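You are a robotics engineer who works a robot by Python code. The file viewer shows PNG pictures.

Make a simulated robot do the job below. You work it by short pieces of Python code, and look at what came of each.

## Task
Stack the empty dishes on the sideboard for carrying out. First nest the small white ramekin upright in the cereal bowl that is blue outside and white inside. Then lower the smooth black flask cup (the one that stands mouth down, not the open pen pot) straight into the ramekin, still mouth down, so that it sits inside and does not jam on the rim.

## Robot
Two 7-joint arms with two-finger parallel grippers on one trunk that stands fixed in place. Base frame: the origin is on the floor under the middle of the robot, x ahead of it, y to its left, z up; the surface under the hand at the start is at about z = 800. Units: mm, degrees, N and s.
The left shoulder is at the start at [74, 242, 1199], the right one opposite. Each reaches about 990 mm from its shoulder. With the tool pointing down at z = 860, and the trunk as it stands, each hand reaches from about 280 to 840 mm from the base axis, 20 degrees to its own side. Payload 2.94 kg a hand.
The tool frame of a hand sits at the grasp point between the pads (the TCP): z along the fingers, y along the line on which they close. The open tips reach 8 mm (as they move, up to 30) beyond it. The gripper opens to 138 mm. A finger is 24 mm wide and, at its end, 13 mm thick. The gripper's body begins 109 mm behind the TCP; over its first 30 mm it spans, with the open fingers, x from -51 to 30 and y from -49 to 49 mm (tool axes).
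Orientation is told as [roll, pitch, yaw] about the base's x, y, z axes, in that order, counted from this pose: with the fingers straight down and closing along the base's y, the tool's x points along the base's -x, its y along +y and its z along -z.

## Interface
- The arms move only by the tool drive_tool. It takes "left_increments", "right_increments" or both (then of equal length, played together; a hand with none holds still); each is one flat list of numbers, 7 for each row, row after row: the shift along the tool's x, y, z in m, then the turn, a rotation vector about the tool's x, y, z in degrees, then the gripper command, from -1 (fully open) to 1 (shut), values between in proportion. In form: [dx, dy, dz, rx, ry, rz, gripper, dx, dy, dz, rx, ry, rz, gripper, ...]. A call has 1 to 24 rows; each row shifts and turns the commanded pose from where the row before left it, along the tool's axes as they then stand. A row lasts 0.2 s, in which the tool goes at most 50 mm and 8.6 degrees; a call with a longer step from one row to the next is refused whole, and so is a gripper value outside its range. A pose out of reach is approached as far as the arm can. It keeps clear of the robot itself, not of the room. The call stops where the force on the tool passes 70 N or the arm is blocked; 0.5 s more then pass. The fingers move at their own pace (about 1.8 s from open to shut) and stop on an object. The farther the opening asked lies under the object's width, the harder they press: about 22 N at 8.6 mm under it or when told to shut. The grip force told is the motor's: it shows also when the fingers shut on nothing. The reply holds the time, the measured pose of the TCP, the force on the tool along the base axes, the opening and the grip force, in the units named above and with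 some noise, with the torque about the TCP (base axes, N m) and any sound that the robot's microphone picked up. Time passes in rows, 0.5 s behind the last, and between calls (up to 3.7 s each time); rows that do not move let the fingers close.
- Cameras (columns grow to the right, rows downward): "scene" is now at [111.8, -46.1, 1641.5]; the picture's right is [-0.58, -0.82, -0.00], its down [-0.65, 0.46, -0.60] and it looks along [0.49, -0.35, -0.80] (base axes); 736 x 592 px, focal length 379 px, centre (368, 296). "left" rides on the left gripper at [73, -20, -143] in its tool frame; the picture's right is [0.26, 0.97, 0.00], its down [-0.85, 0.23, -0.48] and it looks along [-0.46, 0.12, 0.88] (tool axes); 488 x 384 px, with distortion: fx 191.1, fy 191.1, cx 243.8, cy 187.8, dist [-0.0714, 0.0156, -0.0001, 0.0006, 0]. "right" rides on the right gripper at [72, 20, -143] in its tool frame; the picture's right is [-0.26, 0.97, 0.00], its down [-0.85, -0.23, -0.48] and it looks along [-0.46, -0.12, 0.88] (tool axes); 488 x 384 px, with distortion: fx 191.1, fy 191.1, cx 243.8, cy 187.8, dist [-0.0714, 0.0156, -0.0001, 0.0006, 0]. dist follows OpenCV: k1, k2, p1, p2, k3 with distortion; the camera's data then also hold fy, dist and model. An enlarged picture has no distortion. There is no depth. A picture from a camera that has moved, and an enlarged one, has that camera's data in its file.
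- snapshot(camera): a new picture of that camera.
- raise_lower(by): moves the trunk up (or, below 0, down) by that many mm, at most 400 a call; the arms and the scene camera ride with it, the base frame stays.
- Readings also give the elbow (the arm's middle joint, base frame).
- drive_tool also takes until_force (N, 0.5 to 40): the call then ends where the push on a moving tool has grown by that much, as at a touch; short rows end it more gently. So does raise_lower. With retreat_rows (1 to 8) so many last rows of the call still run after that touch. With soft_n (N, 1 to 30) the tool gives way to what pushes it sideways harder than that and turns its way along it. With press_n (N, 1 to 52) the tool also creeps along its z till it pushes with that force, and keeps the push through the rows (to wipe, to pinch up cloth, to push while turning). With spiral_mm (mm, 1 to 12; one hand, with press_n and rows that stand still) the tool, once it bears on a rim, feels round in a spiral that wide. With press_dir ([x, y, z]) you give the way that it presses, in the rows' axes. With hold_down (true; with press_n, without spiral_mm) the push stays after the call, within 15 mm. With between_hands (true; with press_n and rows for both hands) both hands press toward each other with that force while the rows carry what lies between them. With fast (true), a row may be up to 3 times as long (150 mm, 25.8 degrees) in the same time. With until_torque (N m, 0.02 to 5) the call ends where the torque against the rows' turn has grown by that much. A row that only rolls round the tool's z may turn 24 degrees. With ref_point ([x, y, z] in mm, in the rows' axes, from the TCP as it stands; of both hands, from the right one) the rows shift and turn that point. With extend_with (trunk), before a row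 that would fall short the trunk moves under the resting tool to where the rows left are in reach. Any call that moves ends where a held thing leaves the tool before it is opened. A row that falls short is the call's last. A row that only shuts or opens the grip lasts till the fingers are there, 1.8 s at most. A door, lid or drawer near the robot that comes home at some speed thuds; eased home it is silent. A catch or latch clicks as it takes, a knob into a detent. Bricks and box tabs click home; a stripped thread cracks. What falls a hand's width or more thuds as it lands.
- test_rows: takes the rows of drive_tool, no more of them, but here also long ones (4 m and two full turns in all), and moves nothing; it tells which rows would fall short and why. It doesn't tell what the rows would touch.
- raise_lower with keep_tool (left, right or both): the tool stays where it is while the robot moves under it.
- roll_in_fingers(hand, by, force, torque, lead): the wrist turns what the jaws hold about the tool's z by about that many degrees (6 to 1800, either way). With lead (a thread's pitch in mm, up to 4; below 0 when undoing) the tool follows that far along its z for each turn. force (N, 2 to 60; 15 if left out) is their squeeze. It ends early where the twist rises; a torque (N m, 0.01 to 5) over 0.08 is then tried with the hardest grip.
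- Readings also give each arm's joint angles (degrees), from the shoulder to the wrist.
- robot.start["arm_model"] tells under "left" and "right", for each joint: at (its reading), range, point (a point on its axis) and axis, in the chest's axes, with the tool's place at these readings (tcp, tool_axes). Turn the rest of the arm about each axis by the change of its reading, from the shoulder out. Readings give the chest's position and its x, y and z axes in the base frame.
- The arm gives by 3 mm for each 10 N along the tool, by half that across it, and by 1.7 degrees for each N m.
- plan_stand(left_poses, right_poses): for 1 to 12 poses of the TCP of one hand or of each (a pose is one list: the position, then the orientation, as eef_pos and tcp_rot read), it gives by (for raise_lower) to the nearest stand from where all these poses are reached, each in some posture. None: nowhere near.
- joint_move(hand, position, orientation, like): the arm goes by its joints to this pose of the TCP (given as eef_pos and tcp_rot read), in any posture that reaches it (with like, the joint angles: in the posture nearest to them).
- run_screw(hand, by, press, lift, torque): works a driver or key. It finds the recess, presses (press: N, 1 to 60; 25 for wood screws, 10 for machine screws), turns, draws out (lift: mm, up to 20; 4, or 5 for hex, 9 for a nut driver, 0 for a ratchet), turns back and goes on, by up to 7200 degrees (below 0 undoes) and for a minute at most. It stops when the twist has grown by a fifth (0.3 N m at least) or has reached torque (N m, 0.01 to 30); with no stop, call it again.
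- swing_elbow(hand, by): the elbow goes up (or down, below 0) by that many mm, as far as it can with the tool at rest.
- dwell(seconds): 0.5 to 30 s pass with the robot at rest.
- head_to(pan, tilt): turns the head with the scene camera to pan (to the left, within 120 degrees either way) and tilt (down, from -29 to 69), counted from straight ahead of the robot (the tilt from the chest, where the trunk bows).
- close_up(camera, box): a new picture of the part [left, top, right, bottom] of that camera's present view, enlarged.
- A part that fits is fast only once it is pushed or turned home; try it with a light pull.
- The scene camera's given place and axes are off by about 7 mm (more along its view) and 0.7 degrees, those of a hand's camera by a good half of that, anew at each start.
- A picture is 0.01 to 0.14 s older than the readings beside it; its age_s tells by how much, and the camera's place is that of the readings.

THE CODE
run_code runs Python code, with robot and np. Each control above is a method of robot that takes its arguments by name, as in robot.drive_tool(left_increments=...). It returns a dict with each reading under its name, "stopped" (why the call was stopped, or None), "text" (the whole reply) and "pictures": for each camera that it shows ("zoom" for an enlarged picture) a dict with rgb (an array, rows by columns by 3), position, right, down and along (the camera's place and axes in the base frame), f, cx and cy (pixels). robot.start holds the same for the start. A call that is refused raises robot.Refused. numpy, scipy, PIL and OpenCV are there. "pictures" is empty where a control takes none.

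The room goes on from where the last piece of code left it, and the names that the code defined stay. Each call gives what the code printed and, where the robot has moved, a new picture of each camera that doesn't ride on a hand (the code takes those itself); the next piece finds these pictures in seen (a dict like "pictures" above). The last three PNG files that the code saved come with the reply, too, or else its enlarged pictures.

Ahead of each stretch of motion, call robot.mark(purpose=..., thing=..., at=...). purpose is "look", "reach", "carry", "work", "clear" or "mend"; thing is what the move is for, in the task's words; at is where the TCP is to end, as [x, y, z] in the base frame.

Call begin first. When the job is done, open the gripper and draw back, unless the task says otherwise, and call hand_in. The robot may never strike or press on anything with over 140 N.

Request:
begin()

```text
The code runs in /workdir/runs/start0.
t: 0.0
left_eef_pos: [509.5, -31.1, 1096.2]
left_tcp_rot: [0.0, 0.0, 0.2]
left_force: [0.4, 0.5, 0.7]
left_ft_torque: [0.0, 0.02, 0.01]
left_grip_width: 137.8
left_grasp_force: 0.1
left_joint angles: [95.5, 33.5, -53.5, 106.5, 101.0, -107.6, 95.1]
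left_elbow: [443.3, 304.0, 1242.3]
right_eef_pos: [446.7, -525.9, 1107.2]
right_tcp_rot: [0.0, 0.0, 0.0]
right_force: [0.3, 1.3, 0.4]
right_ft_torque: [0.03, 0.01, -0.02]
right_grip_width: 138.1
right_grasp_force: 0.0
right_joint angles: [32.9, 107.3, -10.6, 112.3, 112.7, -98.7, 28.1]
right_elbow: [101.1, -603.5, 1302.3]
trunk travel left (down, up): [-351.0, 384.0]
chest position: [31.9, 0.1, 1179.7]
chest axes: [[0.9964, 0.0, -0.0851], [0.0, 1.0, 0.0004], [0.0851, -0.0004, 0.9964]]
head pan, tilt: [-35.1, 52.9]
at 0 s; pictures: scene
```

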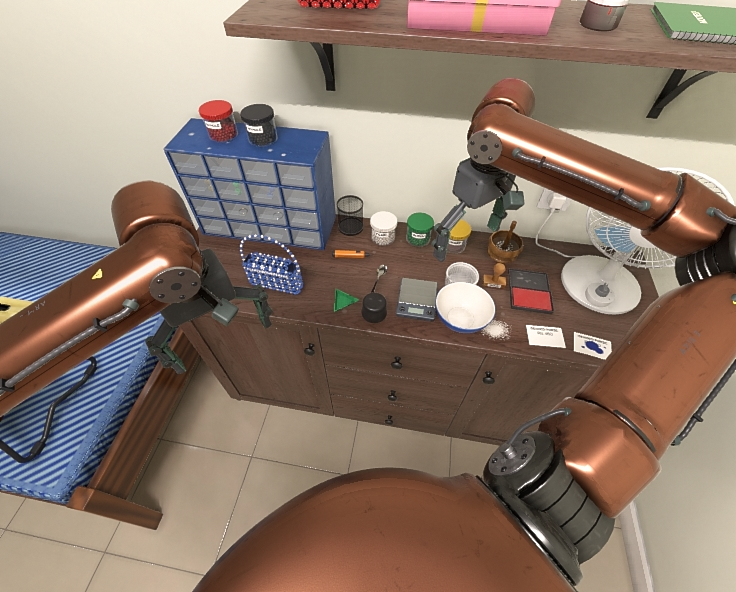

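```python
from PIL import Image
import cv2, json
def save(p,name,scale=1):
    im=Image.fromarray(np.asarray(p['rgb']).astype(np.uint8))
    if scale!=1: im=im.resize((im.width*scale,im.height*scale),Image.LANCZOS)
    im.save(name)
def info(p): return {k:v for k,v in p.items() if k!='rgb'}
print(robot.start.keys())
s0=robot.start['pictures']['scene']; print(info(s0))
z1=robot.close_up(camera='scene',box=[320,220,540,360])['pictures']['zoom']; print(info(z1), z1['rgb'].shape)
save(z1,'z1.png')
r0=robot.snapshot(camera='right')['pictures']['right']; print(info(r0)); save(r0,'r0.png',2)
l0=robot.snapshot(camera='left')['pictures']['left']; print(info(l0)); save(l0,'l0.png',2)
print(robot.start['arm_model'])
```

```text
dict_keys(['stopped', 'text', 't', 'left_eef_pos', 'left_tcp_rot', 'left_force', 'left_ft_torque', 'left_grip_width', 'left_grasp_force', 'left_joint angles', 'left_elbow', 'right_eef_pos', 'right_tcp_rot', 'right_force', 'right_ft_torque', 'right_grip_width', 'right_grasp_force', 'right_joint angles', 'right_elbow', 'trunk travel left (down, up)', 'chest position', 'chest axes', 'head pan, tilt', 'pictures', 'arm_model'])
{'position': array([ 111.8,  -46.1, 1641.5]), 'right': array([-5.753e-01, -8.179e-01, -1.000e-04]), 'down': array([-0.6529,  0.4593, -0.6023]), 'along': array([ 0.4927, -0.3464, -0.7983]), 'f': 378.8, 'cx': 368.0, 'cy': 296.0, 'age_s': 0.132}
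{'position': array([ 111.8,  -46.1, 1641.5]), 'right': array([-5.753e-01, -8.179e-01, -1.000e-04]), 'down': array([-0.6529,  0.4593, -0.6023]), 'along': array([ 0.4927, -0.3464, -0.7983]), 'f': 1267.2, 'cx': 160.6, 'cy': 316.1, 'age_s': 0.132} (592, 736, 3)
{'position': array([ 374.2, -506.9, 1249.8]), 'right': array([2.622e-01, 9.651e-01, 1.000e-04]), 'down': array([ 0.8488, -0.2306,  0.4758]), 'along': array([ 0.4591, -0.1247, -0.8796]), 'f': 191.1, 'cx': 243.8, 'cy': 187.8, 'fy': 191.1, 'dist': array([-0.0714,  0.0156, -0.0001,  0.0006,  0.    ]), 'model': 'radial', 'age_s': 0.134}
{'position': array([ 437.4,  -50.7, 1239.8]), 'right': array([-2.634e-01,  9.647e-01,  1.000e-04]), 'down': array([0.8479, 0.2315, 0.477 ]), 'along': array([ 0.4601,  0.1257, -0.8789]), 'f': 191.1, 'cx': 243.8, 'cy': 187.8, 'fy': 191.1, 'dist': array([-0.0714,  0.0156, -0.0001,  0.0006,  0.    ]), 'model': 'radial', 'age_s': 0.125}
{'left': {'at': [95.48, 33.55, -53.55, 106.51, 101.04, -107.62, 95.13], 'range': [[-66.0, 170.0], [-23.0, 147.0], [-147.0, 147.0], [2.0, 144.0], [-164.0, 164.0], [-115.0, 115.0], [-172.0, 172.0]], 'point': [[19.6, 175.4, 0.1], [41.4, 242.2, 22.9], [148.7, 269.4, 42.1], [404.3, 303.7, 98.2], [422.7, 197.8, 139.2], [461.9, -31.0, 214.0], [466.6, -31.1, 159.2]], 'axis': [[0.0001, -0.9554, -0.2952], [-0.0957, -0.2938, 0.9511], [-0.9551, -0.242, -0.1709], [0.2436, -0.3131, -0.918], [0.1098, 0.9493, -0.2946], [-0.9925, 0.0884, -0.0849], [-0.0852, 0.0002, 0.9964]], 'slides': [False, False, False, False, False, False, False], 'tcp': [483.8, -31.1, -42.0], 'tool_axes': [[-0.9964, -0.001, -0.0852], [-0.001, 1.0, -0.0003], [0.0852, -0.0002, -0.9964]]}, 'right': {'at': [32.94, 107.25, -10.57, 112.3, 112.66, -98.69, 28.1], 'range': [[-66.0, 170.0], [-23.0, 147.0], [-147.0, 147.0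], [2.0, 144.0], [-164.0, 164.0], [-115.0, 115.0], [-172.0, 172.0]], 'point': [[19.6, -174.5, 0.2], [31.5, -247.4, 3.6], [31.4, -354.7, 36.9], [60.5, -601.4, 126.2], [166.3, -576.5, 164.1], [398.1, -524.6, 219.4], [402.8, -524.7, 164.6]], 'axis': [[-0.0001, -0.9552, 0.2959], [-0.8391, -0.1609, -0.5197], [-0.0007, -0.955, 0.2967], [-0.381, 0.2746, 0.8829], [0.8557, 0.4664, 0.2242], [0.4699, -0.8818, 0.0406], [0.0849, -0.0006, -0.9964]], 'slides': [False, False, False, False, False, False, False], 'tcp': [420.0, -524.8, -36.7], 'tool_axes': [[-0.9964, -0.0007, -0.0849], [-0.0007, 1.0, -0.0007], [0.0849, -0.0006, -0.9964]]}}
at 0 s; pictures: z1.png, r0.png, l0.png
```

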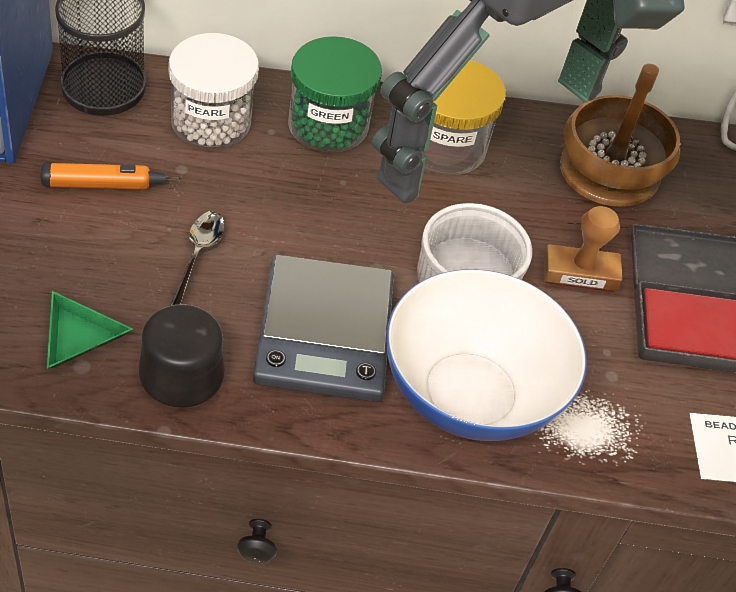

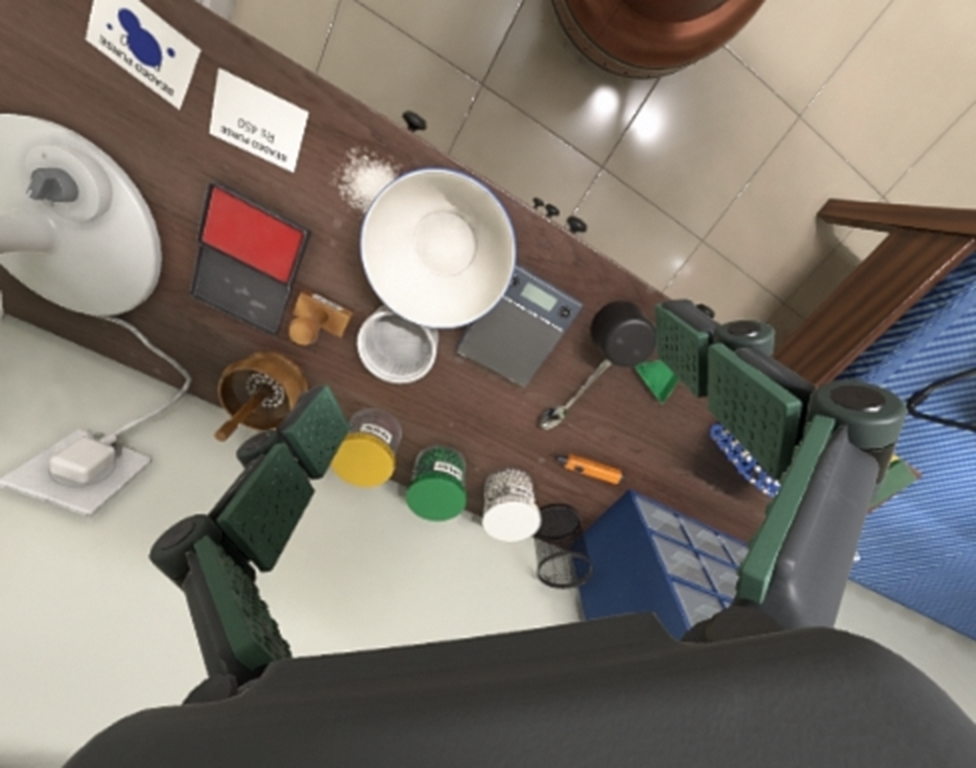

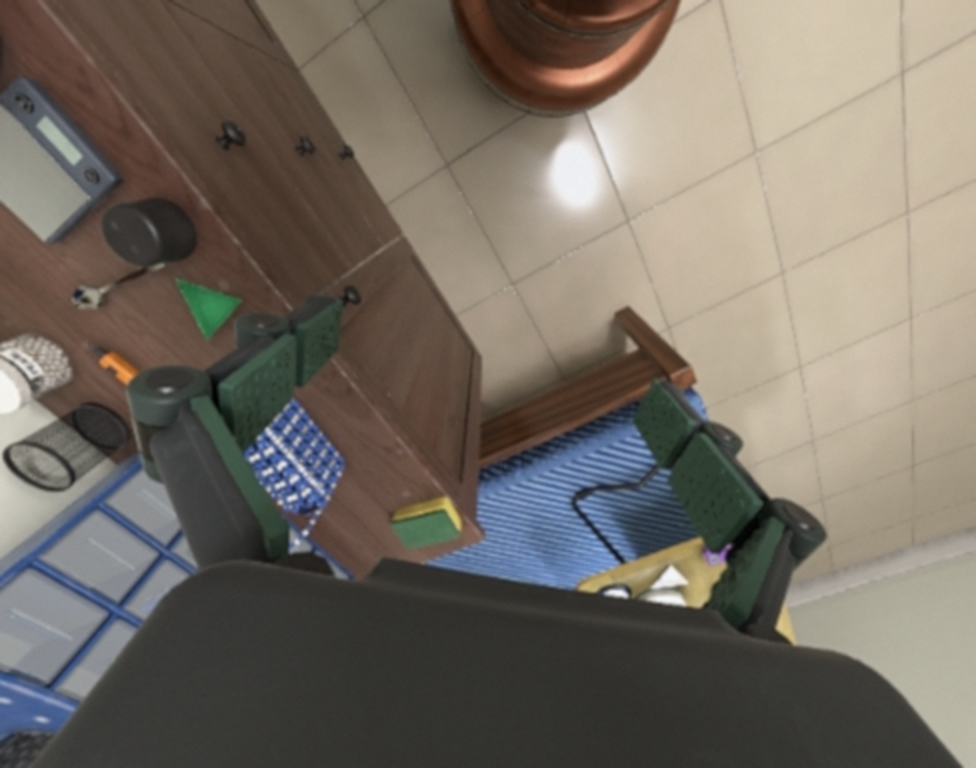

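```python
def cu(cam,box,name):
    p=robot.close_up(camera=cam,box=box)['pictures']['zoom']; save(p,name); print(name,info(p),p['rgb'].shape); return p
sA=cu('scene',[420,250,510,340],'sA.png')
rA=cu('right',[160,75,280,200],'rA.png')
rB=cu('right',[170,140,230,200],'rB.png')
```

```text
sA.png {'position': array([ 111.8,  -46.1, 1641.5]), 'right': array([-5.753e-01, -8.179e-01, -1.000e-04]), 'down': array([-0.6529,  0.4593, -0.6023]), 'along': array([ 0.4927, -0.3464, -0.7983]), 'f': 2491.6, 'cx': -270.0, 'cy': 302.6, 'age_s': 0.132} (592, 736, 3)
rA.png {'position': array([ 374.2, -506.9, 1249.8]), 'right': array([2.622e-01, 9.651e-01, 1.000e-04]), 'down': array([ 0.8488, -0.2306,  0.4758]), 'along': array([ 0.4591, -0.1247, -0.8796]), 'f': 568.4, 'cx': 318.2, 'cy': 348.3, 'age_s': 0.134} (385, 488, 3)
rB.png {'position': array([ 374.2, -506.9, 1249.8]), 'right': array([2.622e-01, 9.651e-01, 1.000e-04]), 'down': array([ 0.8488, -0.2306,  0.4758]), 'along': array([ 0.4591, -0.1247, -0.8796]), 'f': 1208.9, 'cx': 524.7, 'cy': 306.8, 'age_s': 0.134} (385, 488, 3)
at 0 s; pictures: sA.png, rA.png, rB.png
```

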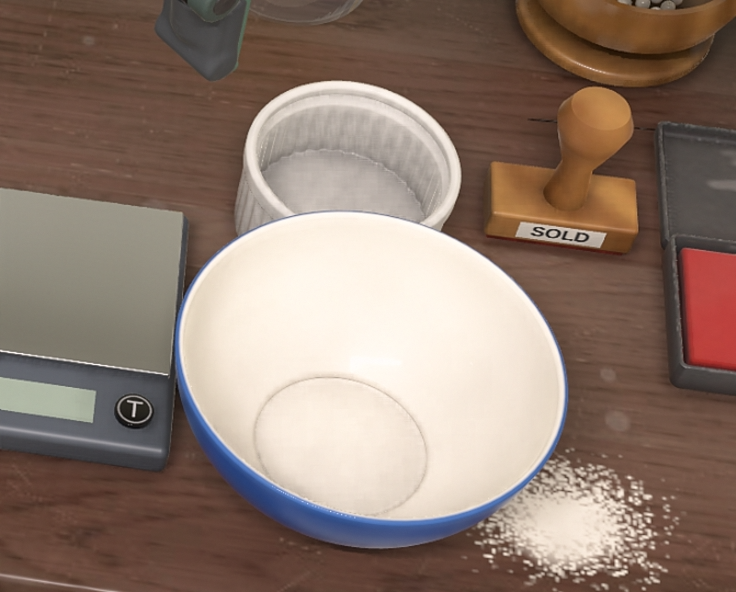

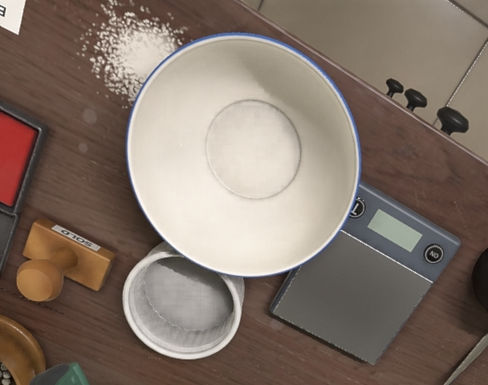

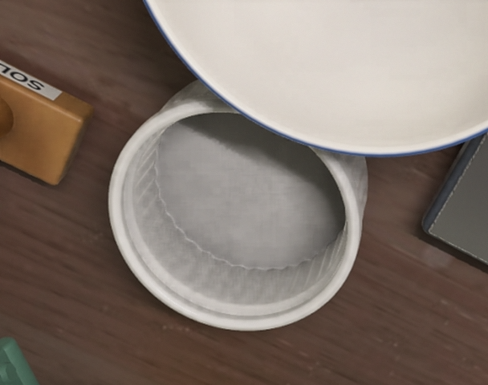

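```python
sC=cu('scene',[335,270,415,335],'sC.png')
rC=cu('right',[275,135,350,200],'rC.png')
lC=cu('left',[35,80,115,150],'lC.png')
```

```text
sC.png {'position': array([ 111.8,  -46.1, 1641.5]), 'right': array([-5.753e-01, -8.179e-01, -1.000e-04]), 'down': array([-0.6529,  0.4593, -0.6023]), 'along': array([ 0.4927, -0.3464, -0.7983]), 'f': 3450.0, 'cx': 304.2, 'cy': 236.8, 'age_s': 0.132} (592, 736, 3)
rC.png {'position': array([ 374.2, -506.9, 1249.8]), 'right': array([2.622e-01, 9.651e-01, 1.000e-04]), 'down': array([ 0.8488, -0.2306,  0.4758]), 'along': array([ 0.4591, -0.1247, -0.8796]), 'f': 1104.7, 'cx': -161.6, 'cy': 313.1, 'age_s': 0.134} (385, 488, 3)
lC.png {'position': array([ 437.4,  -50.7, 1239.8]), 'right': array([-2.634e-01,  9.647e-01,  1.000e-04]), 'down': array([0.8479, 0.2315, 0.477 ]), 'along': array([ 0.4601,  0.1257, -0.8789]), 'f': 944.6, 'cx': 1134.8, 'cy': 578.4, 'age_s': 0.125} (385, 488, 3)
at 0 s; pictures: sC.png, rC.png, lC.png
```

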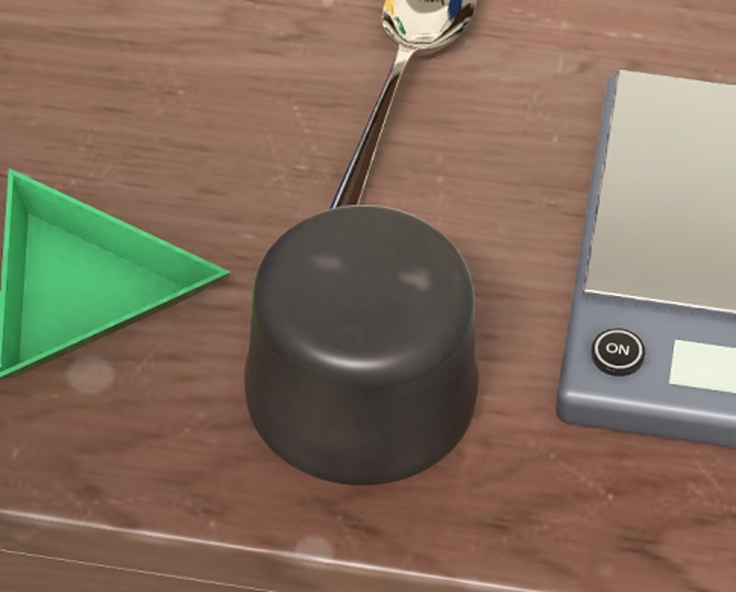

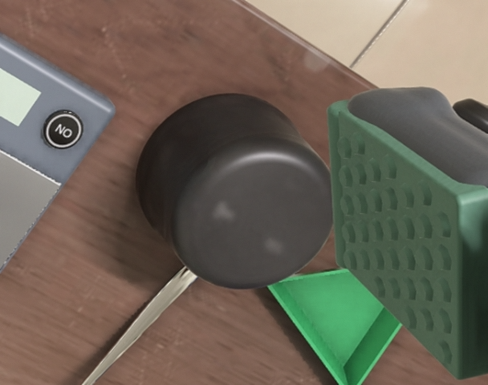

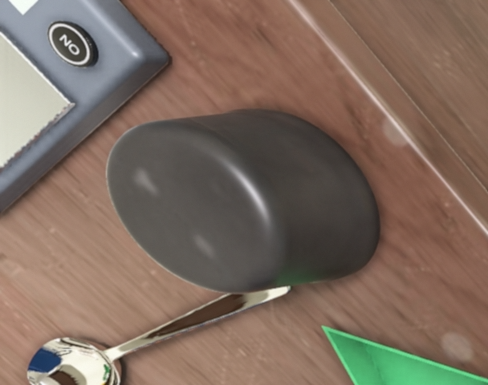

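```python
from scipy.optimize import least_squares
from scipy.spatial.transform import Rotation as Rot
def ray(p,u,v):
    if 'dist' in p and p.get('dist') is not None:
        K=np.array([[p['f'],0,p['cx']],[0,p.get('fy',p['f']),p['cy']],[0,0,1.]])
        x,y=cv2.undistortPoints(np.array([[[u,v]]],float),K,np.array(p['dist'],float))[0,0]
    else:
        x=(u-p['cx'])/p['f']; y=(v-p['cy'])/p['f']
    d=x*np.array(p['right'])+y*np.array(p['down'])+np.array(p['along'])
    return np.array(p['position'],float), d/np.linalg.norm(d)
def onz(p,u,v,z):
    o,d=ray(p,u,v); return o+d*(z-o[2])/d[2]
def proj(p,X):
    X=np.atleast_2d(np.array(X,float))-np.array(p['position'])
    c=np.stack([X@p['right'],X@p['down'],X@p['along']],1)
    x=c[:,0]/c[:,2]; y=c[:,1]/c[:,2]
    if p.get('dist') is not None:
        k1,k2,p1,p2,k3=p['dist']; r2=x*x+y*y; rad=1+k1*r2+k2*r2**2+k3*r2**3
        x,y=x*rad+2*p1*x*y+p2*(r2+2*x*x), y*rad+p1*(r2+2*y*y)+2*p2*x*y
    return np.stack([p['cx']+p['f']*x,p['cy']+p.get('fy',p['f'])*y],1)
def tri(obs):
    A=np.zeros((3,3));b=np.zeros(3);R=[]
    for p,u,v in obs:
        o,d=ray(p,u,v); M=np.eye(3)-np.outer(d,d); A+=M;b+=M@o;R.append((o,M))
    X=np.linalg.solve(A,b)
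    return X.round(1),[round(float(np.linalg.norm(M@(X-o))),1) for o,M in R]
np.set_printoptions(suppress=True,precision=2,linewidth=150)
pts={
'ON':[(sC,618,350),(rC,63,130),(lC,72,43)],
'spot1':[(sC,327,262),(rC,273,247),(lC,204,246)],
'spot2':[(sC,416,278),(rC,224,211),(lC,144,180)],
'tri':[(sC,230,271),(rC,267,286),(lC,322,326)],
'T':[(sA,135,410),(rA,356,208)],
'knob':[(sA,597,117),(rA,37,281)],
}
for k,o in pts.items():
    print(k,tri(o))
    if len(o)==3: print('   sr',tri(o[:2]),'rl',tri(o[1:]),'sl',tri([o[0],o[2]]))
```

```text
ON (array([ 540.5, -457.5,  811.5]), [3.3, 3.5, 0.3])
   sr (array([ 540.4, -457.5,  811.9]), [3.4, 3.4]) rl (array([ 541.7, -456.7,  812.9]), [1.8, 1.8]) sl (array([ 540.5, -461. ,  806.4]), [1.1, 1.1])
spot1 (array([ 594.6, -389.6,  849.4]), [4.5, 4.5, 0.7])
   sr (array([ 593.5, -389.8,  851.4]), [4.4, 4.4]) rl (array([ 596.4, -388.8,  850.7]), [2.3, 2.3]) sl (array([ 596.3, -394.5,  841.1]), [1.6, 1.6])
spot2 (array([ 574.4, -406.9,  849.7]), [3.8, 4.0, 0.6])
   sr (array([ 573.5, -407. ,  851.5]), [3.9, 3.9]) rl (array([ 575.9, -406. ,  850.8]), [2.0, 2.0]) sl (array([ 575.5, -411.2,  842.7]), [1.2, 1.2])
tri (array([ 635.5, -381.7,  807.3]), [5.8, 5.9, 1.3])
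   sr (array([ 633.5, -382.1,  810.9]), [5.7, 5.7]) rl (array([ 637.9, -380.5,  808.6]), [3.1, 3.1]) sl (array([ 639.6, -389.1,  793.4]), [1.9, 1.9])
T (array([ 489.2, -509.4,  809.7]), [2.9, 2.9])
knob (array([ 477.9, -763.3,  830.5]), [1.6, 1.6])
at 0 s; pictures: none, as the robot has not moved
```

```python
def fitc(P):
    P=np.array(P)[:,:2]; A=np.c_[2*P,np.ones(len(P))]; s=np.linalg.lstsq(A,(P**2).sum(1),rcond=None)[0]
    r=np.sqrt(s[2]+s[0]**2+s[1]**2); return s[:2].round(1),round(2*r,1),round(float(np.std(np.linalg.norm(P-s[:2],axis=1))),2)
def circ(p,uv,z): return fitc([onz(p,u,v,z) for u,v in uv])
ram_s=[(244,155),(253,122),(282,94),(335,81),(390,91),(435,120),(457,155),(461,180),(452,210),(255,190)]
ram_r=[(109,195),(118,158),(145,120),(185,102),(120,245),(160,298),(240,330),(300,320),(345,277),(361,225),(352,180)]
bowl_s=[(176,335),(190,282),(235,238),(335,210),(430,227),(510,280),(558,345),(568,400),(550,460),(500,505),(400,527),(300,500),(215,430)]
bowl_r=[(126,150),(140,92),(180,50),(240,33),(300,50),(345,100),(362,165),(345,225),(300,265),(245,277),(180,255),(140,205)]
for z in [835,840,845,850,855]:
    print(z,'ram',circ(sA,ram_s,z),circ(rB,ram_r,z))
for z in [860,870,880,890]:
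    print(z,'bowl',circ(sA,bowl_s,z),circ(rA,bowl_r,z))
bf_s=[(254,432),(275,392),(325,377),(385,395),(420,430),(426,460),(410,497),(270,473)]
bf_r=[(206,147),(220,112),(252,99),(287,115),(301,150),(288,186),(255,199),(220,184)]
for z in [800,805,810,815]:
    print(z,'bowl floor',circ(sA,bf_s,z),circ(rA,bf_r,z))
cb_s=[(245,380),(255,425),(290,463),(360,485),(425,467),(465,425),(478,385)]
cb_r=[(136,180),(145,145),(180,108),(228,93),(270,105),(145,220)]
cb_l=[(380,225),(370,180),(340,142),(300,118),(370,262),(340,277)]
for z in [795,800,805]:
    print(z,'cup base',circ(sC,cb_s,z),circ(rC,cb_r,z),circ(lC,cb_l,z))
```

```text
835 ram (array([ 519.1, -654.6]), np.float64(91.2), 0.29) (array([ 526. , -660.6]), np.float64(94.5), 0.58)
840 ram (array([ 516.5, -650.8]), np.float64(90.6), 0.29) (array([ 524.2, -658.7]), np.float64(93.4), 0.57)
845 ram (array([ 514. , -647.1]), np.float64(90.1), 0.29) (array([ 522.4, -656.9]), np.float64(92.3), 0.56)
850 ram (array([ 511.5, -643.3]), np.float64(89.5), 0.29) (array([ 520.5, -655. ]), np.float64(91.1), 0.56)
855 ram (array([ 509. , -639.5]), np.float64(88.9), 0.29) (array([ 518.7, -653.2]), np.float64(90.0), 0.55)
860 bowl (array([ 428.8, -571.6]), np.float64(149.0), 1.25) (array([ 432.7, -573.4]), np.float64(155.9), 0.47)
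870 bowl (array([ 424.8, -564.8]), np.float64(147.1), 1.24) (array([ 431.2, -571.7]), np.float64(151.9), 0.46)
880 bowl (array([ 420.7, -558.1]), np.float64(145.2), 1.22) (array([ 429.7, -570. ]), np.float64(147.9), 0.44)
890 bowl (array([ 416.7, -551.4]), np.float64(143.3), 1.2) (array([ 428.2, -568.3]), np.float64(143.9), 0.43)
800 bowl floor (array([ 429.5, -571.9]), np.float64(68.4), 0.66) (array([ 432.4, -573.4]), np.float64(72.4), 0.27)
805 bowl floor (array([ 427.6, -568.8]), np.float64(68.0), 0.65) (array([ 431.7, -572.7]), np.float64(71.6), 0.27)
810 bowl floor (array([ 425.7, -565.7]), np.float64(67.6), 0.65) (array([ 431.1, -571.9]), np.float64(70.8), 0.26)
815 bowl floor (array([ 423.8, -562.5]), np.float64(67.2), 0.65) (array([ 430.4, -571.2]), np.float64(70.0), 0.26)
795 cup base (array([ 579.1, -395.1]), np.float64(68.9), 0.41) (array([ 587.9, -393.1]), np.float64(71.6), 0.36) (array([ 583., -392.]), np.float64(68.9), 0.45)
800 cup base (array([ 576.3, -393. ]), np.float64(68.5), 0.41) (array([ 585.6, -394.3]), np.float64(70.8), 0.36) (array([ 581.3, -388.1]), np.float64(68.1), 0.45)
805 cup base (array([ 573.6, -391. ]), np.float64(68.1), 0.41) (array([ 583.2, -395.6]), np.float64(70.1), 0.35) (array([ 579.7, -384.3]), np.float64(67.3), 0.44)
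at 0 s; pictures: none, as the robot has not moved
```

```python
sD=cu('scene',[490,255,630,365],'sD.png')
rD=cu('right',[30,0,190,175],'rD.png')
sE=cu('scene',[400,60,736,330],'sE.png')
```

```text
sD.png {'position': array([ 111.8,  -46.1, 1641.5]), 'right': array([-0.58, -0.82, -0.  ]), 'down': array([-0.65,  0.46, -0.6 ]), 'along': array([ 0.49, -0.35, -0.8 ]), 'f': 1991.4, 'cx': -641.4, 'cy': 222.4, 'age_s': 0.132} (592, 736, 3)
rD.png {'position': array([ 374.2, -506.9, 1249.8]), 'right': array([0.26, 0.97, 0.  ]), 'down': array([ 0.85, -0.23,  0.48]), 'along': array([ 0.46, -0.12, -0.88]), 'f': 384.6, 'cx': 532.9, 'cy': 411.2, 'age_s': 0.134} (385, 488, 3)
sE.png {'position': array([ 111.8,  -46.1, 1641.5]), 'right': array([-0.58, -0.82, -0.  ]), 'down': array([-0.65,  0.46, -0.6 ]), 'along': array([ 0.49, -0.35, -0.8 ]), 'f': 829.7, 'cx': -70.1, 'cy': 517.2, 'age_s': 0.132} (592, 736, 3)
at 0 s; pictures: sD.png, rD.png, sE.png
```

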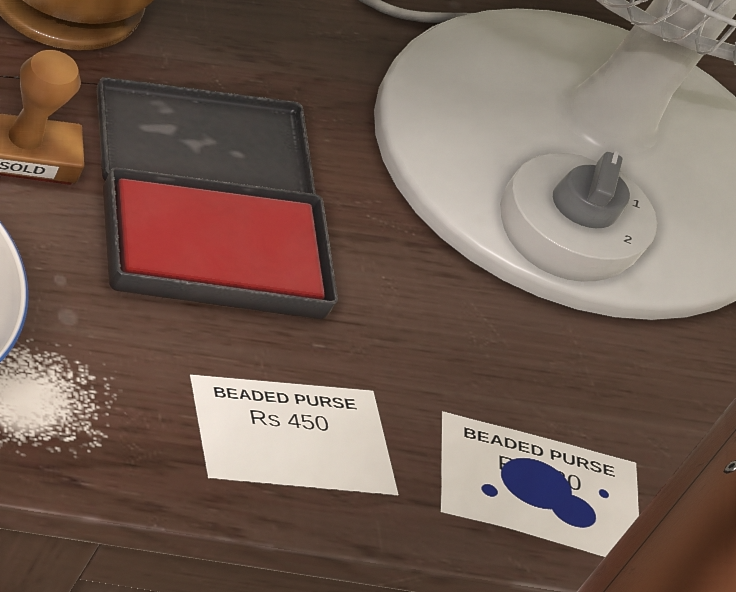

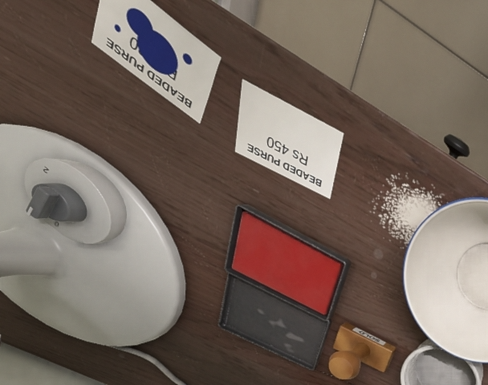

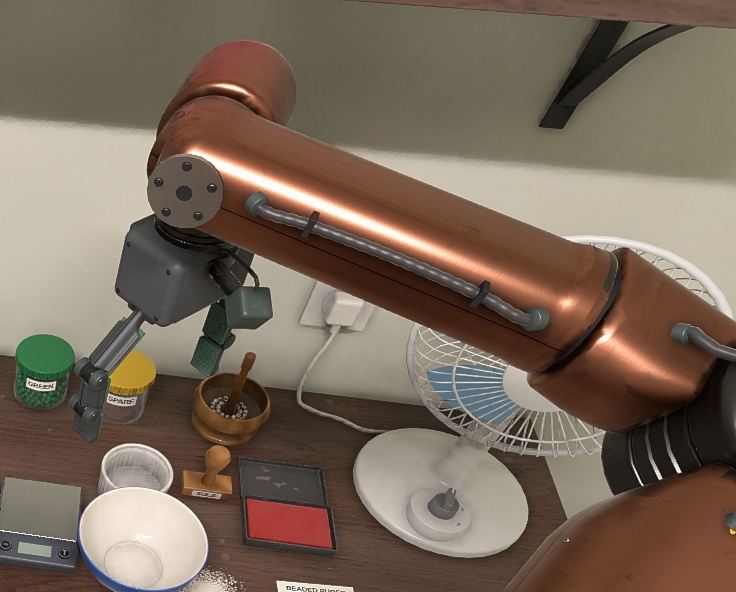

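```python
sF=cu('scene',[415,150,545,270],'sF.png')
sG=cu('scene',[130,240,300,385],'sG.png')
sH=cu('scene',[320,235,450,330],'sH.png')
```

```text
sF.png {'position': array([ 111.8,  -46.1, 1641.5]), 'right': array([-0.58, -0.82, -0.  ]), 'down': array([-0.65,  0.46, -0.6 ]), 'along': array([ 0.49, -0.35, -0.8 ]), 'f': 1868.7, 'cx': -184.5, 'cy': 720.3, 'age_s': 0.132} (592, 736, 3)
sG.png {'position': array([ 111.8,  -46.1, 1641.5]), 'right': array([-0.58, -0.82, -0.  ]), 'down': array([-0.65,  0.46, -0.6 ]), 'along': array([ 0.49, -0.35, -0.8 ]), 'f': 1546.5, 'cx': 992.7, 'cy': 228.6, 'age_s': 0.132} (592, 736, 3)
sH.png {'position': array([ 111.8,  -46.1, 1641.5]), 'right': array([-0.58, -0.82, -0.  ]), 'down': array([-0.65,  0.46, -0.6 ]), 'along': array([ 0.49, -0.35, -0.8 ]), 'f': 2144.6, 'cx': 271.8, 'cy': 372.4, 'age_s': 0.132} (592, 736, 3)
at 0 s; pictures: sF.png, sG.png, sH.png
```

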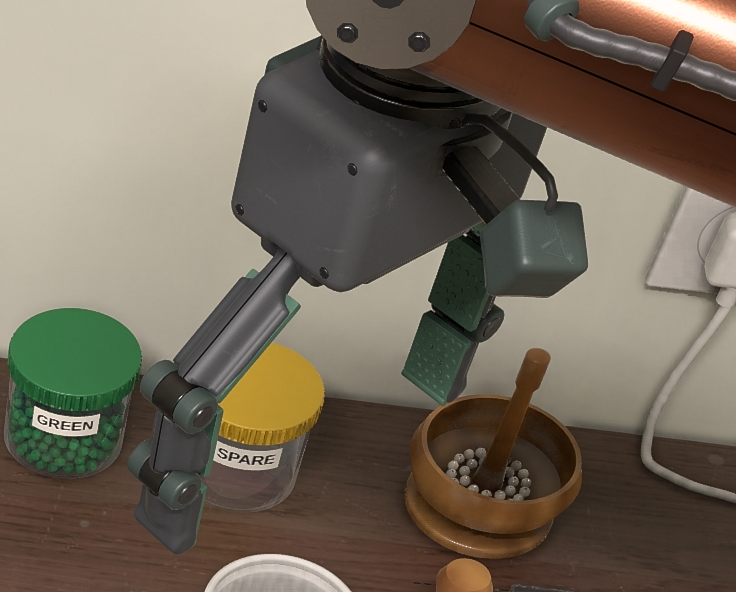

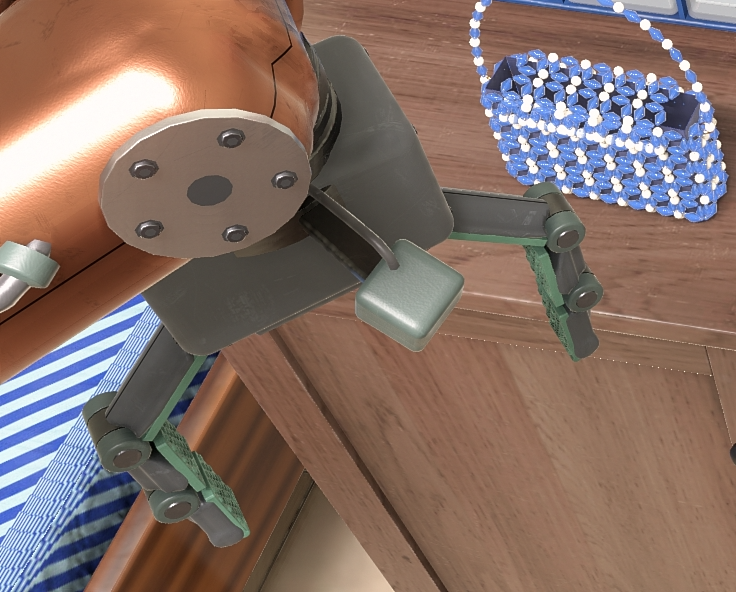

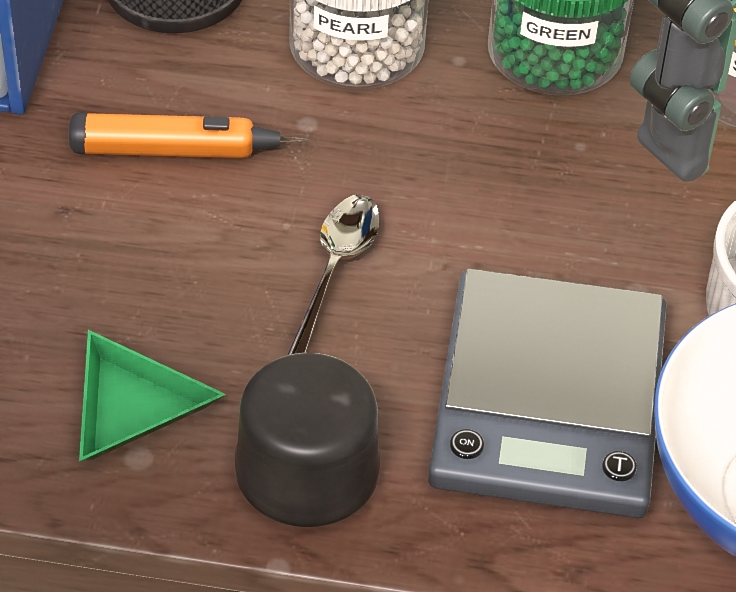

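```python
rF1=cu('right',[125,180,185,245],'rF1.png')
rF2=cu('right',[315,140,375,205],'rF2.png')
rH=cu('right',[220,120,345,250],'rH.png')
save(rF1,'rF1.png',2);save(rF2,'rF2.png',2);save(rH,'rH.png',2)
```

```text
rF1.png {'position': array([ 374.2, -506.9, 1249.8]), 'right': array([0.26, 0.97, 0.  ]), 'down': array([ 0.85, -0.23,  0.48]), 'along': array([ 0.46, -0.12, -0.88]), 'f': 1095.9, 'cx': 766.5, 'cy': 45.7, 'age_s': 0.134} (385, 488, 3)
rF2.png {'position': array([ 374.2, -506.9, 1249.8]), 'right': array([0.26, 0.97, 0.  ]), 'down': array([ 0.85, -0.23,  0.48]), 'along': array([ 0.46, -0.12, -0.88]), 'f': 1094.5, 'cx': -351.2, 'cy': 283.5, 'age_s': 0.134} (385, 488, 3)
rH.png {'position': array([ 374.2, -506.9, 1249.8]), 'right': array([0.26, 0.97, 0.  ]), 'down': array([ 0.85, -0.23,  0.48]), 'along': array([ 0.46, -0.12, -0.88]), 'f': 551.2, 'cx': 128.6, 'cy': 201.0, 'age_s': 0.134} (385, 488, 3)
at 0 s; pictures: rF1.png, rF2.png, rH.png
```

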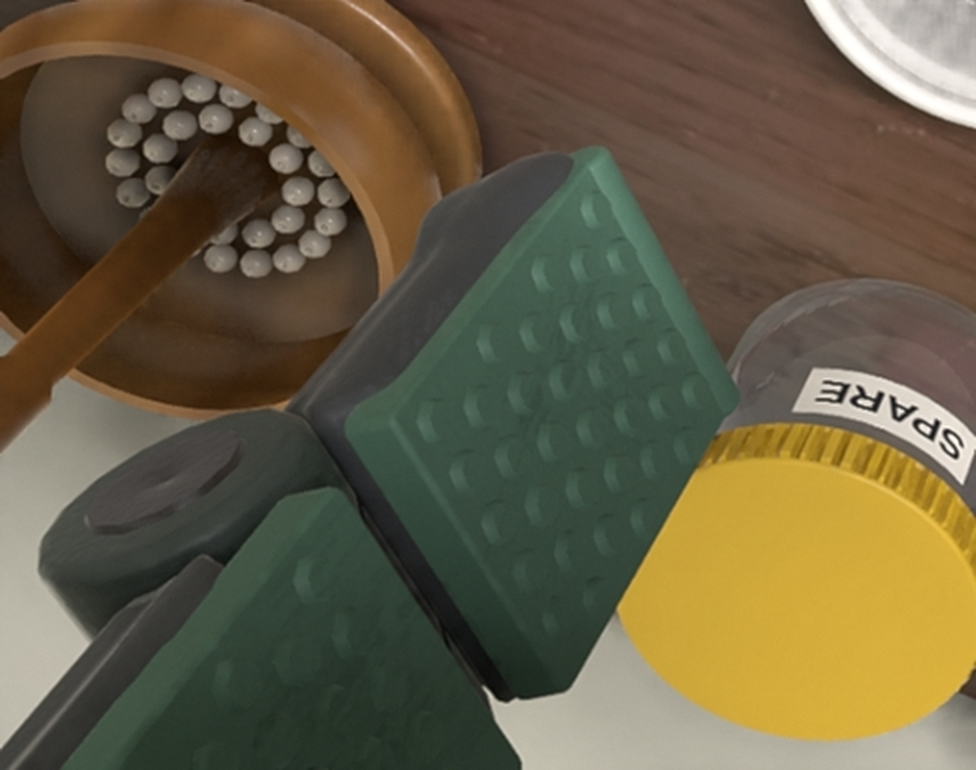

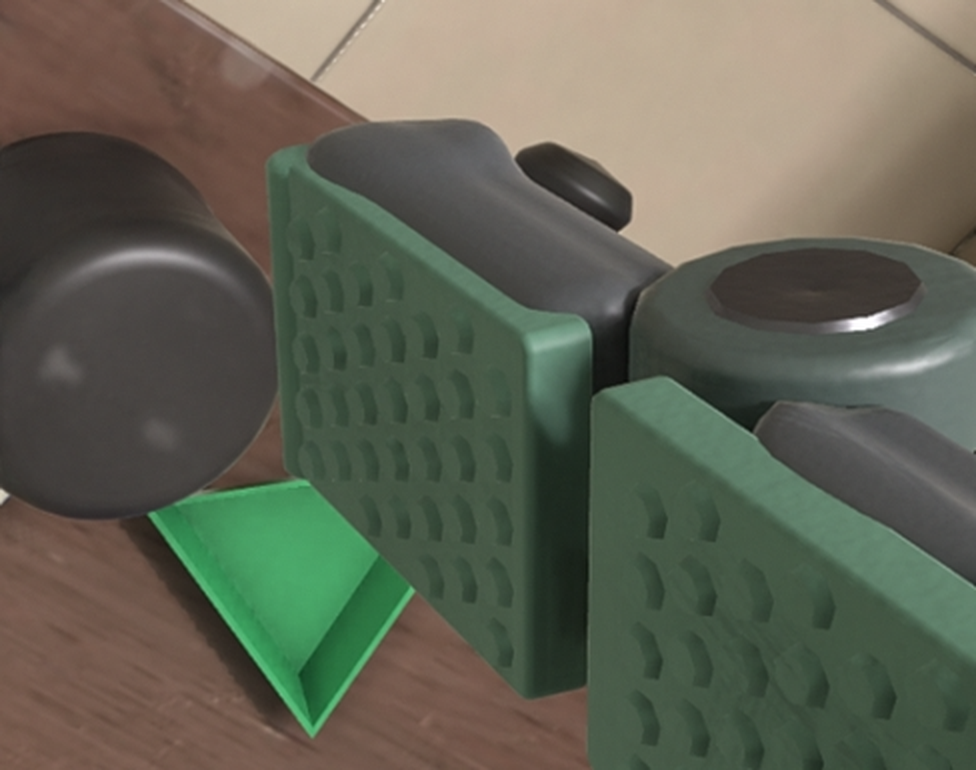

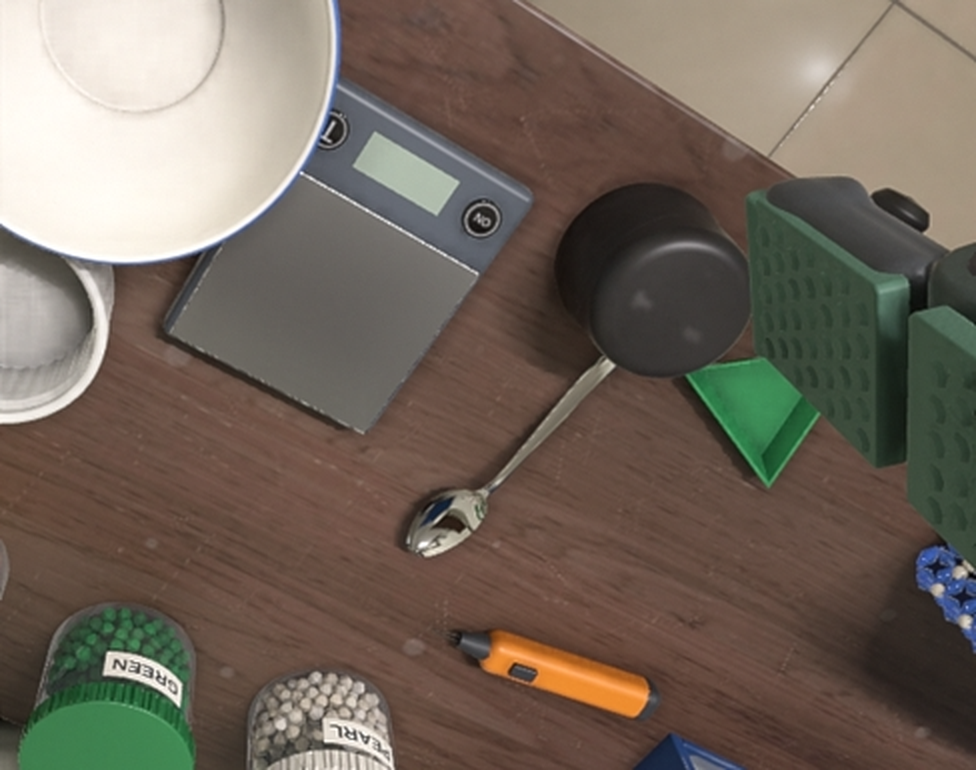

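```python
R0=np.diag([-1.,1,-1])
def toolR(rot): return Rot.from_euler('xyz',rot,degrees=True).as_matrix()@R0
st=robot.start
Pr=np.array(st['right_eef_pos']); Rr=toolR(st['right_tcp_rot'])
for p in [s0,z1,sA,sC,sD,sE,sF,sG,sH]: p['cam']='s'
for p in [r0,rA,rB,rC,rD,rF1,rF2,rH]: p['cam']='r'
for p in [l0,lC]: p['cam']='l'
# pad corners in the tool frame, by intersection with the pad planes
def ontooly(p,u,v,y,P,R):
    o,d=ray(p,u,v); o=R.T@(o-P); d=R.T@d; return o+d*(y-o[1])/d[1]
for uv in [(607,150),(739,400),(385,422),(565,688)]: print('F1',ontooly(rF1,uv[0]/2,uv[1]/2,-69,Pr,Rr))
for uv in [(270,160),(286,468),(528,338),(530,696)]: print('F2',ontooly(rF2,uv[0]/2,uv[1]/2,69,Pr,Rr))
CAL={'s':np.zeros(6),'r':np.zeros(6),'l':np.zeros(6)}
def cor(p,cal=None):
    c=(cal or CAL)[p['cam']]
    M=np.stack([p['right'],p['down'],p['along']],1)
    M2=M@Rot.from_rotvec(np.radians(c[3:6])).as_matrix()
    q=dict(p); q['position']=np.array(p['position'])+M@c[:3]; q['right'],q['down'],q['along']=M2.T
    return q
F={
'ON':[(sC,618,350),(rC,63,130),(lC,72,43)],
'spot1':[(sC,327,262),(rC,273,247),(lC,204,246)],
'spot2':[(sC,416,278),(rC,224,211),(lC,144,180)],
'tri':[(sC,230,271),(rC,267,286),(lC,322,326)],
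'tri2':[(sH,89,330),(rH,384,243.5)],
'pl1':[(sH,467,269),(rH,181.5,216)],
'pl2':[(sH,446,406),(rH,239,136.5),(lC,74,104)],
'pl3':[(sH,662,294),(rH,85,165.5)],
'd1':[(sH,501,436),(rH,218.5,107.5)],
'd2':[(sH,584,475),(rH,187,65.5)],
'T_p1':[(sD,190,374),(rD,330,198)],
'T_p2':[(sD,374,390),(rD,235,151)],
'T_p3':[(sD,398,495),(rD,243,79.5)],
'T_p4':[(sD,208,478),(rD,344,133)],
'T_q1':[(sD,443,411),(rD,200.5,123)],
'T_q2':[(sD,441,512),(rD,221,58)],
'T_q3':[(sD,489.5,490.5),(rD,187.5,59.5)],
'T_q4':[(sD,603.5,493.5),(rD,117,28)],
'T_s1':[(sH,307,124),(rH,207,323.5)],
'T_s2':[(sC,314,550),(rC,316,61),(lC,395,133)],
'T_s3':[(sC,90,376),(lC,458,349)],
'T_s4':[(sA,616,420),(rA,90,116)],
}
def bundle(F,extra=None):
    keys=list(F); X0=np.array([tri(F[k])[0] for k in keys])
    def un(x): return {'s':x[:6],'r':x[6:12],'l':x[12:18]},x[18],x[19:].reshape(-1,3)
    def res(x):
        cal,zt,X=un(x); r=[]
        for k,P in zip(keys,X):
            for p,u,v in F[k]:
                q=cor(p,cal); dist=np.linalg.norm(P-q['position'])
                sig=np.hypot(0.8,0.3*p['f']/dist)
                r+=list((proj(q,P)[0]-[u,v])/sig)
            if k.startswith('T_'): r.append((P[2]-zt)/0.3)
        r+=list(cal['s']/[4,4,8,.5,.5,.5])+list(cal['r']/[2.3,2.3,4,.28,.28,.28])+list(cal['l']/[2.3,2.3,4,.28,.28,.28])
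        r.append((zt-800)/10)
        if extra: r+=list(extra(cal))
        return np.array(r)
    s=least_squares(res,np.r_[np.zeros(18),800,X0.ravel()])
    cal,zt,X=un(s.x); cov=np.linalg.inv(s.jac.T@s.jac)
    print('cost',s.cost,'n',len(s.fun)-len(s.x),'zt',zt,np.sqrt(cov[18,18])); print(cal); print(np.sqrt(np.diag(cov))[:18])
    return cal,zt,dict(zip(keys,X))
CAL,zt,X=bundle(F)
for k in X: print(k,X[k])
```

```text
F1 [ 11.88 -69.    -0.96]
F1 [-11.48 -69.    -1.49]
F1 [ 12.98 -69.   -35.69]
F1 [ -9.86 -69.   -35.04]
F2 [12.29 69.   -3.07]
F2 [-11.34  69.    -2.46]
F2 [ 13.92  69.   -37.45]
F2 [ -8.57  69.   -37.49]
cost 16.29918743043065 n 46 zt 800.4799266258808 4.3952995393600105
{'s': array([ -0.06,  -3.15, -11.28,   0.19,  -0.1 ,   0.04]), 'r': array([ 1.02, -1.87,  4.64,  0.09, -0.02, -0.1 ]), 'l': array([-1.15,  0.48, -2.12,  0.13, -0.3 , -0.16])}
[3.14 2.98 4.63 0.19 0.19 0.17 2.14 1.85 2.85 0.2  0.18 0.2  2.09 1.96 2.91 0.22 0.24 0.19]
ON [ 538.85 -457.53  819.96]
spot1 [ 593.37 -390.82  855.31]
spot2 [ 573.11 -407.82  856.09]
tri [ 634.02 -382.78  813.21]
tri2 [ 705.68 -349.82  812.29]
pl1 [ 623.92 -524.85  819.08]
pl2 [ 562.26 -462.93  819.11]
pl3 [ 552.78 -592.33  822.69]
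d1 [ 533.4  -474.2   818.26]
d2 [ 493.06 -491.58  819.02]
T_p1 [ 316.64 -703.5   800.52]
T_p2 [ 256.91 -771.86  800.5 ]
T_p3 [ 211.89 -731.82  800.43]
T_p4 [ 271.21 -663.63  800.48]
T_q1 [ 229.24 -789.78  800.47]
T_q2 [ 194.04 -741.24  800.41]
T_q3 [ 187.62 -770.37  800.48]
T_q4 [ 154.57 -814.39  800.52]
T_s1 [ 767.33 -528.15  800.48]
T_s2 [ 543.94 -351.23  800.55]
T_s3 [ 633.54 -331.51  800.44]
T_s4 [ 377.44 -679.27  800.49]
at 0 s; pictures: none, as the robot has not moved
```

```python
def fitcircle3(obs,x0,zfix=None):
    def res(x):
        r=[]
        z=x[2] if zfix is None else zfix
        for p,uv in obs:
            q=cor(p)
            for u,v in uv: r.append(np.linalg.norm(onz(q,u,v,z)[:2]-x[:2])-x[3]/2)
        return r
    s=least_squares(res,x0); return s.x.round(1),round(float(np.std(s.fun)),2)
print('ram',fitcircle3([(sA,ram_s),(rB,ram_r)],[520,-650,845,90]))
print('bowl',fitcircle3([(sA,bowl_s),(rA,bowl_r)],[430,-570,875,150]))
print('bowlfloor',fitcircle3([(sA,bf_s),(rA,bf_r)],[430,-570,805,70]))
print('cupbase',fitcircle3([(sC,cb_s),(rC,cb_r),(lC,cb_l)],[580,-390,800,70]))
rf_s=[(266,168),(290,154),(325,150),(370,160),(405,185),(421,210)]
rf_r=[(156,160),(160,205),(185,240),(230,265),(270,270),(310,258),(338,235)]
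print('ram floor',fitcircle3([(sA,rf_s),(rB,rf_r)],[520,-650,805,70]))
ri_s=[(257,155),(268,120),(300,97),(340,93),(390,104),(430,133),(448,172),(440,205),(270,192)]
ri_r=[(122,195),(132,158),(165,124),(215,112),(135,243),(175,292),(240,316),(295,306),(335,268),(346,222),(335,178)]
print('ram inner rim',fitcircle3([(sA,ri_s),(rB,ri_r)],[520,-650,845,80]))
def tric(o): return tri([(cor(p),u,v) for p,u,v in o])
print('stamp knob',tric([(sA,597,122),(rA,38,280)]))
print('stamp corner',tric([(sA,490,162),(rA,100,291)]))
for uv in [(607,150),(739,400),(385,422),(565,688)]: print('F1',ontooly(cor(rF1),uv[0]/2,uv[1]/2,-69,Pr,Rr))
for uv in [(270,160),(286,468),(528,338),(530,696)]: print('F2',ontooly(cor(rF2),uv[0]/2,uv[1]/2,69,Pr,Rr))
print('scene pad',ontooly(cor(sF),401,376,-69,Pr,Rr),ontooly(cor(sF),445,405,-69,Pr,Rr))
# wall and shelf
w1=onz(cor(sE),5,356,800); w2=onz(cor(sE),545,455,800); print('back edge',w1,w2)
e=(w2-w1)/np.linalg.norm(w2-w1); n=np.array([e[1],-e[0],0]); print(e,n)
def onplane(p,u,v,P,n):
    o,d=ray(cor(p),u,v); return o+d*((P-o)@n)/(d@n)
for off in [0,-20,-40]:
    W=w1+n*off
    print('bracket low',onplane(s0,331,90,W,n),onplane(s0,652,118,W,n),'shelf back corner?',onplane(s0,248,0,W,n))
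for dd in [150,200,250]:
    print(dd,'shelf front',onplane(s0,226,35,w1+n*dd,n),onplane(s0,500,55,w1+n*dd,n),onplane(s0,735,72,w1+n*dd,n))
print('ram from back edge',(np.array([520,-655,800])-w1)@n,'hand',(Pr-w1)@n)
fb=onz(cor(sE),441,490,815); print('fan base',fb,(fb-w1)@n)
for dd in [130,180,230]:
    print('fan top',onplane(sE,585,237,w1+n*dd,n),'left',onplane(sE,408,350,w1+n*dd,n),'hub',onplane(sE,535,385,w1+n*dd,n))
```

```text
ram (array([ 520.4, -654.1,  845.5,   91.2]), 0.48)
bowl (array([ 430. , -570.5,  870.2,  149.6]), 1.06)
bowlfloor (array([ 430.2, -570.5,  810.7,   69.2]), 0.62)
cupbase (array([ 582.3, -395.2,  800.9,   69.2]), 0.51)
ram floor (array([ 523.2, -657.4,  803.2,   77.2]), 0.33)
ram inner rim (array([ 520.7, -654.7,  843.5,   80.8]), 0.47)
stamp knob (array([ 467. , -738.5,  864.9]), [0.0, 0.0])
stamp corner (array([ 499.4, -723.3,  818.5]), [0.5, 0.5])
F1 [ 10.66 -69.     5.37]
F1 [-12.94 -69.     4.92]
F1 [ 11.69 -69.   -29.65]
F1 [-11.38 -69.   -28.92]
F2 [12.77 69.   -0.22]
F2 [-10.43  69.     0.34]
F2 [ 14.34  69.   -34.08]
F2 [ -7.73  69.   -34.14]
scene pad [-11.11 -69.     4.52] [ 13.59 -69.     2.41]
back edge [ 824.43 -683.52  800.  ] [  242.65 -1162.44   800.  ]
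[-0.77 -0.64  0.  ] [-0.64  0.77  0.  ]
bracket low [ 991.07 -546.34 1197.32] [  416.19 -1019.58  1226.13] shelf back corner? [1133.88 -428.79 1373.31]
bracket low [1009.67 -556.94 1187.74] [  422.67 -1040.15  1217.15] shelf back corner? [1155.49 -436.91 1367.43]
bracket low [1028.27 -567.53 1178.15] [  429.16 -1060.71  1208.16] shelf back corner? [1177.09 -445.02 1361.55]
150 shelf front [1024.42 -324.61 1353.29] [ 595.6  -677.61 1369.51] [ 308.23 -914.17 1380.6 ]
200 shelf front [ 967.11 -307.03 1372.  ] [ 565.11 -637.94 1387.21] [ 295.72 -859.7  1397.61]
250 shelf front [ 909.79 -289.45 1390.71] [ 534.63 -598.27 1404.91] [ 283.22 -805.23 1414.61]
ram from back edge 215.50103246786196 hand 361.7598503621401
fan base [ 284.02 -975.72  815.  ] 117.85767717301856
fan top [ 312.17 -936.83 1190.42] left [ 380.34 -880.71 1031.34] hub [ 272.65 -969.36 1013.62]
fan top [ 299.73 -882.31 1218.62] left [ 363.74 -829.61 1069.25] hub [ 262.62 -912.85 1052.61]
fan top [ 287.29 -827.79 1246.81] left [ 347.14 -778.52 1107.16] hub [ 252.59 -856.35 1091.6 ]
at 0 s; pictures: none, as the robot has not moved
```

```python
sI=cu('scene',[432,278,500,338],'sI.png')
sJ=cu('scene',[436,252,492,297],'sJ.png')
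def hull(obs,c,zs):
    for z in zs:
        print(z,[round(min(np.linalg.norm(onz(cor(p),u,v,z)[:2]-c) for u,v in uv),1) for p,uv in obs])
hull([(sA,[(370,548),(320,540),(270,515),(225,475),(195,425),(420,543),(470,526)])],np.array([430,-570.5]),range(810,875,5))
save(lC,'lC.png',2)
```

```text
sI.png {'position': array([ 111.8,  -46.1, 1641.5]), 'right': array([-0.58, -0.82, -0.  ]), 'down': array([-0.65,  0.46, -0.6 ]), 'along': array([ 0.49, -0.35, -0.8 ]), 'f': 3737.4, 'cx': -598.9, 'cy': 177.6, 'age_s': 0.132} (592, 736, 3)
sJ.png {'position': array([ 111.8,  -46.1, 1641.5]), 'right': array([-0.58, -0.82, -0.  ]), 'down': array([-0.65,  0.46, -0.6 ]), 'along': array([ 0.49, -0.35, -0.8 ]), 'f': 4978.5, 'cx': -893.7, 'cy': 578.6, 'age_s': 0.132} (592, 736, 3)
810 [np.float64(46.2)]
815 [np.float64(49.4)]
820 [np.float64(52.6)]
825 [np.float64(55.8)]
830 [np.float64(59.0)]
835 [np.float64(61.9)]
840 [np.float64(64.6)]
845 [np.float64(66.8)]
850 [np.float64(68.6)]
855 [np.float64(70.6)]
860 [np.float64(72.7)]
865 [np.float64(74.9)]
870 [np.float64(77.3)]
at 0 s; pictures: sI.png, sJ.png, lC.png
```

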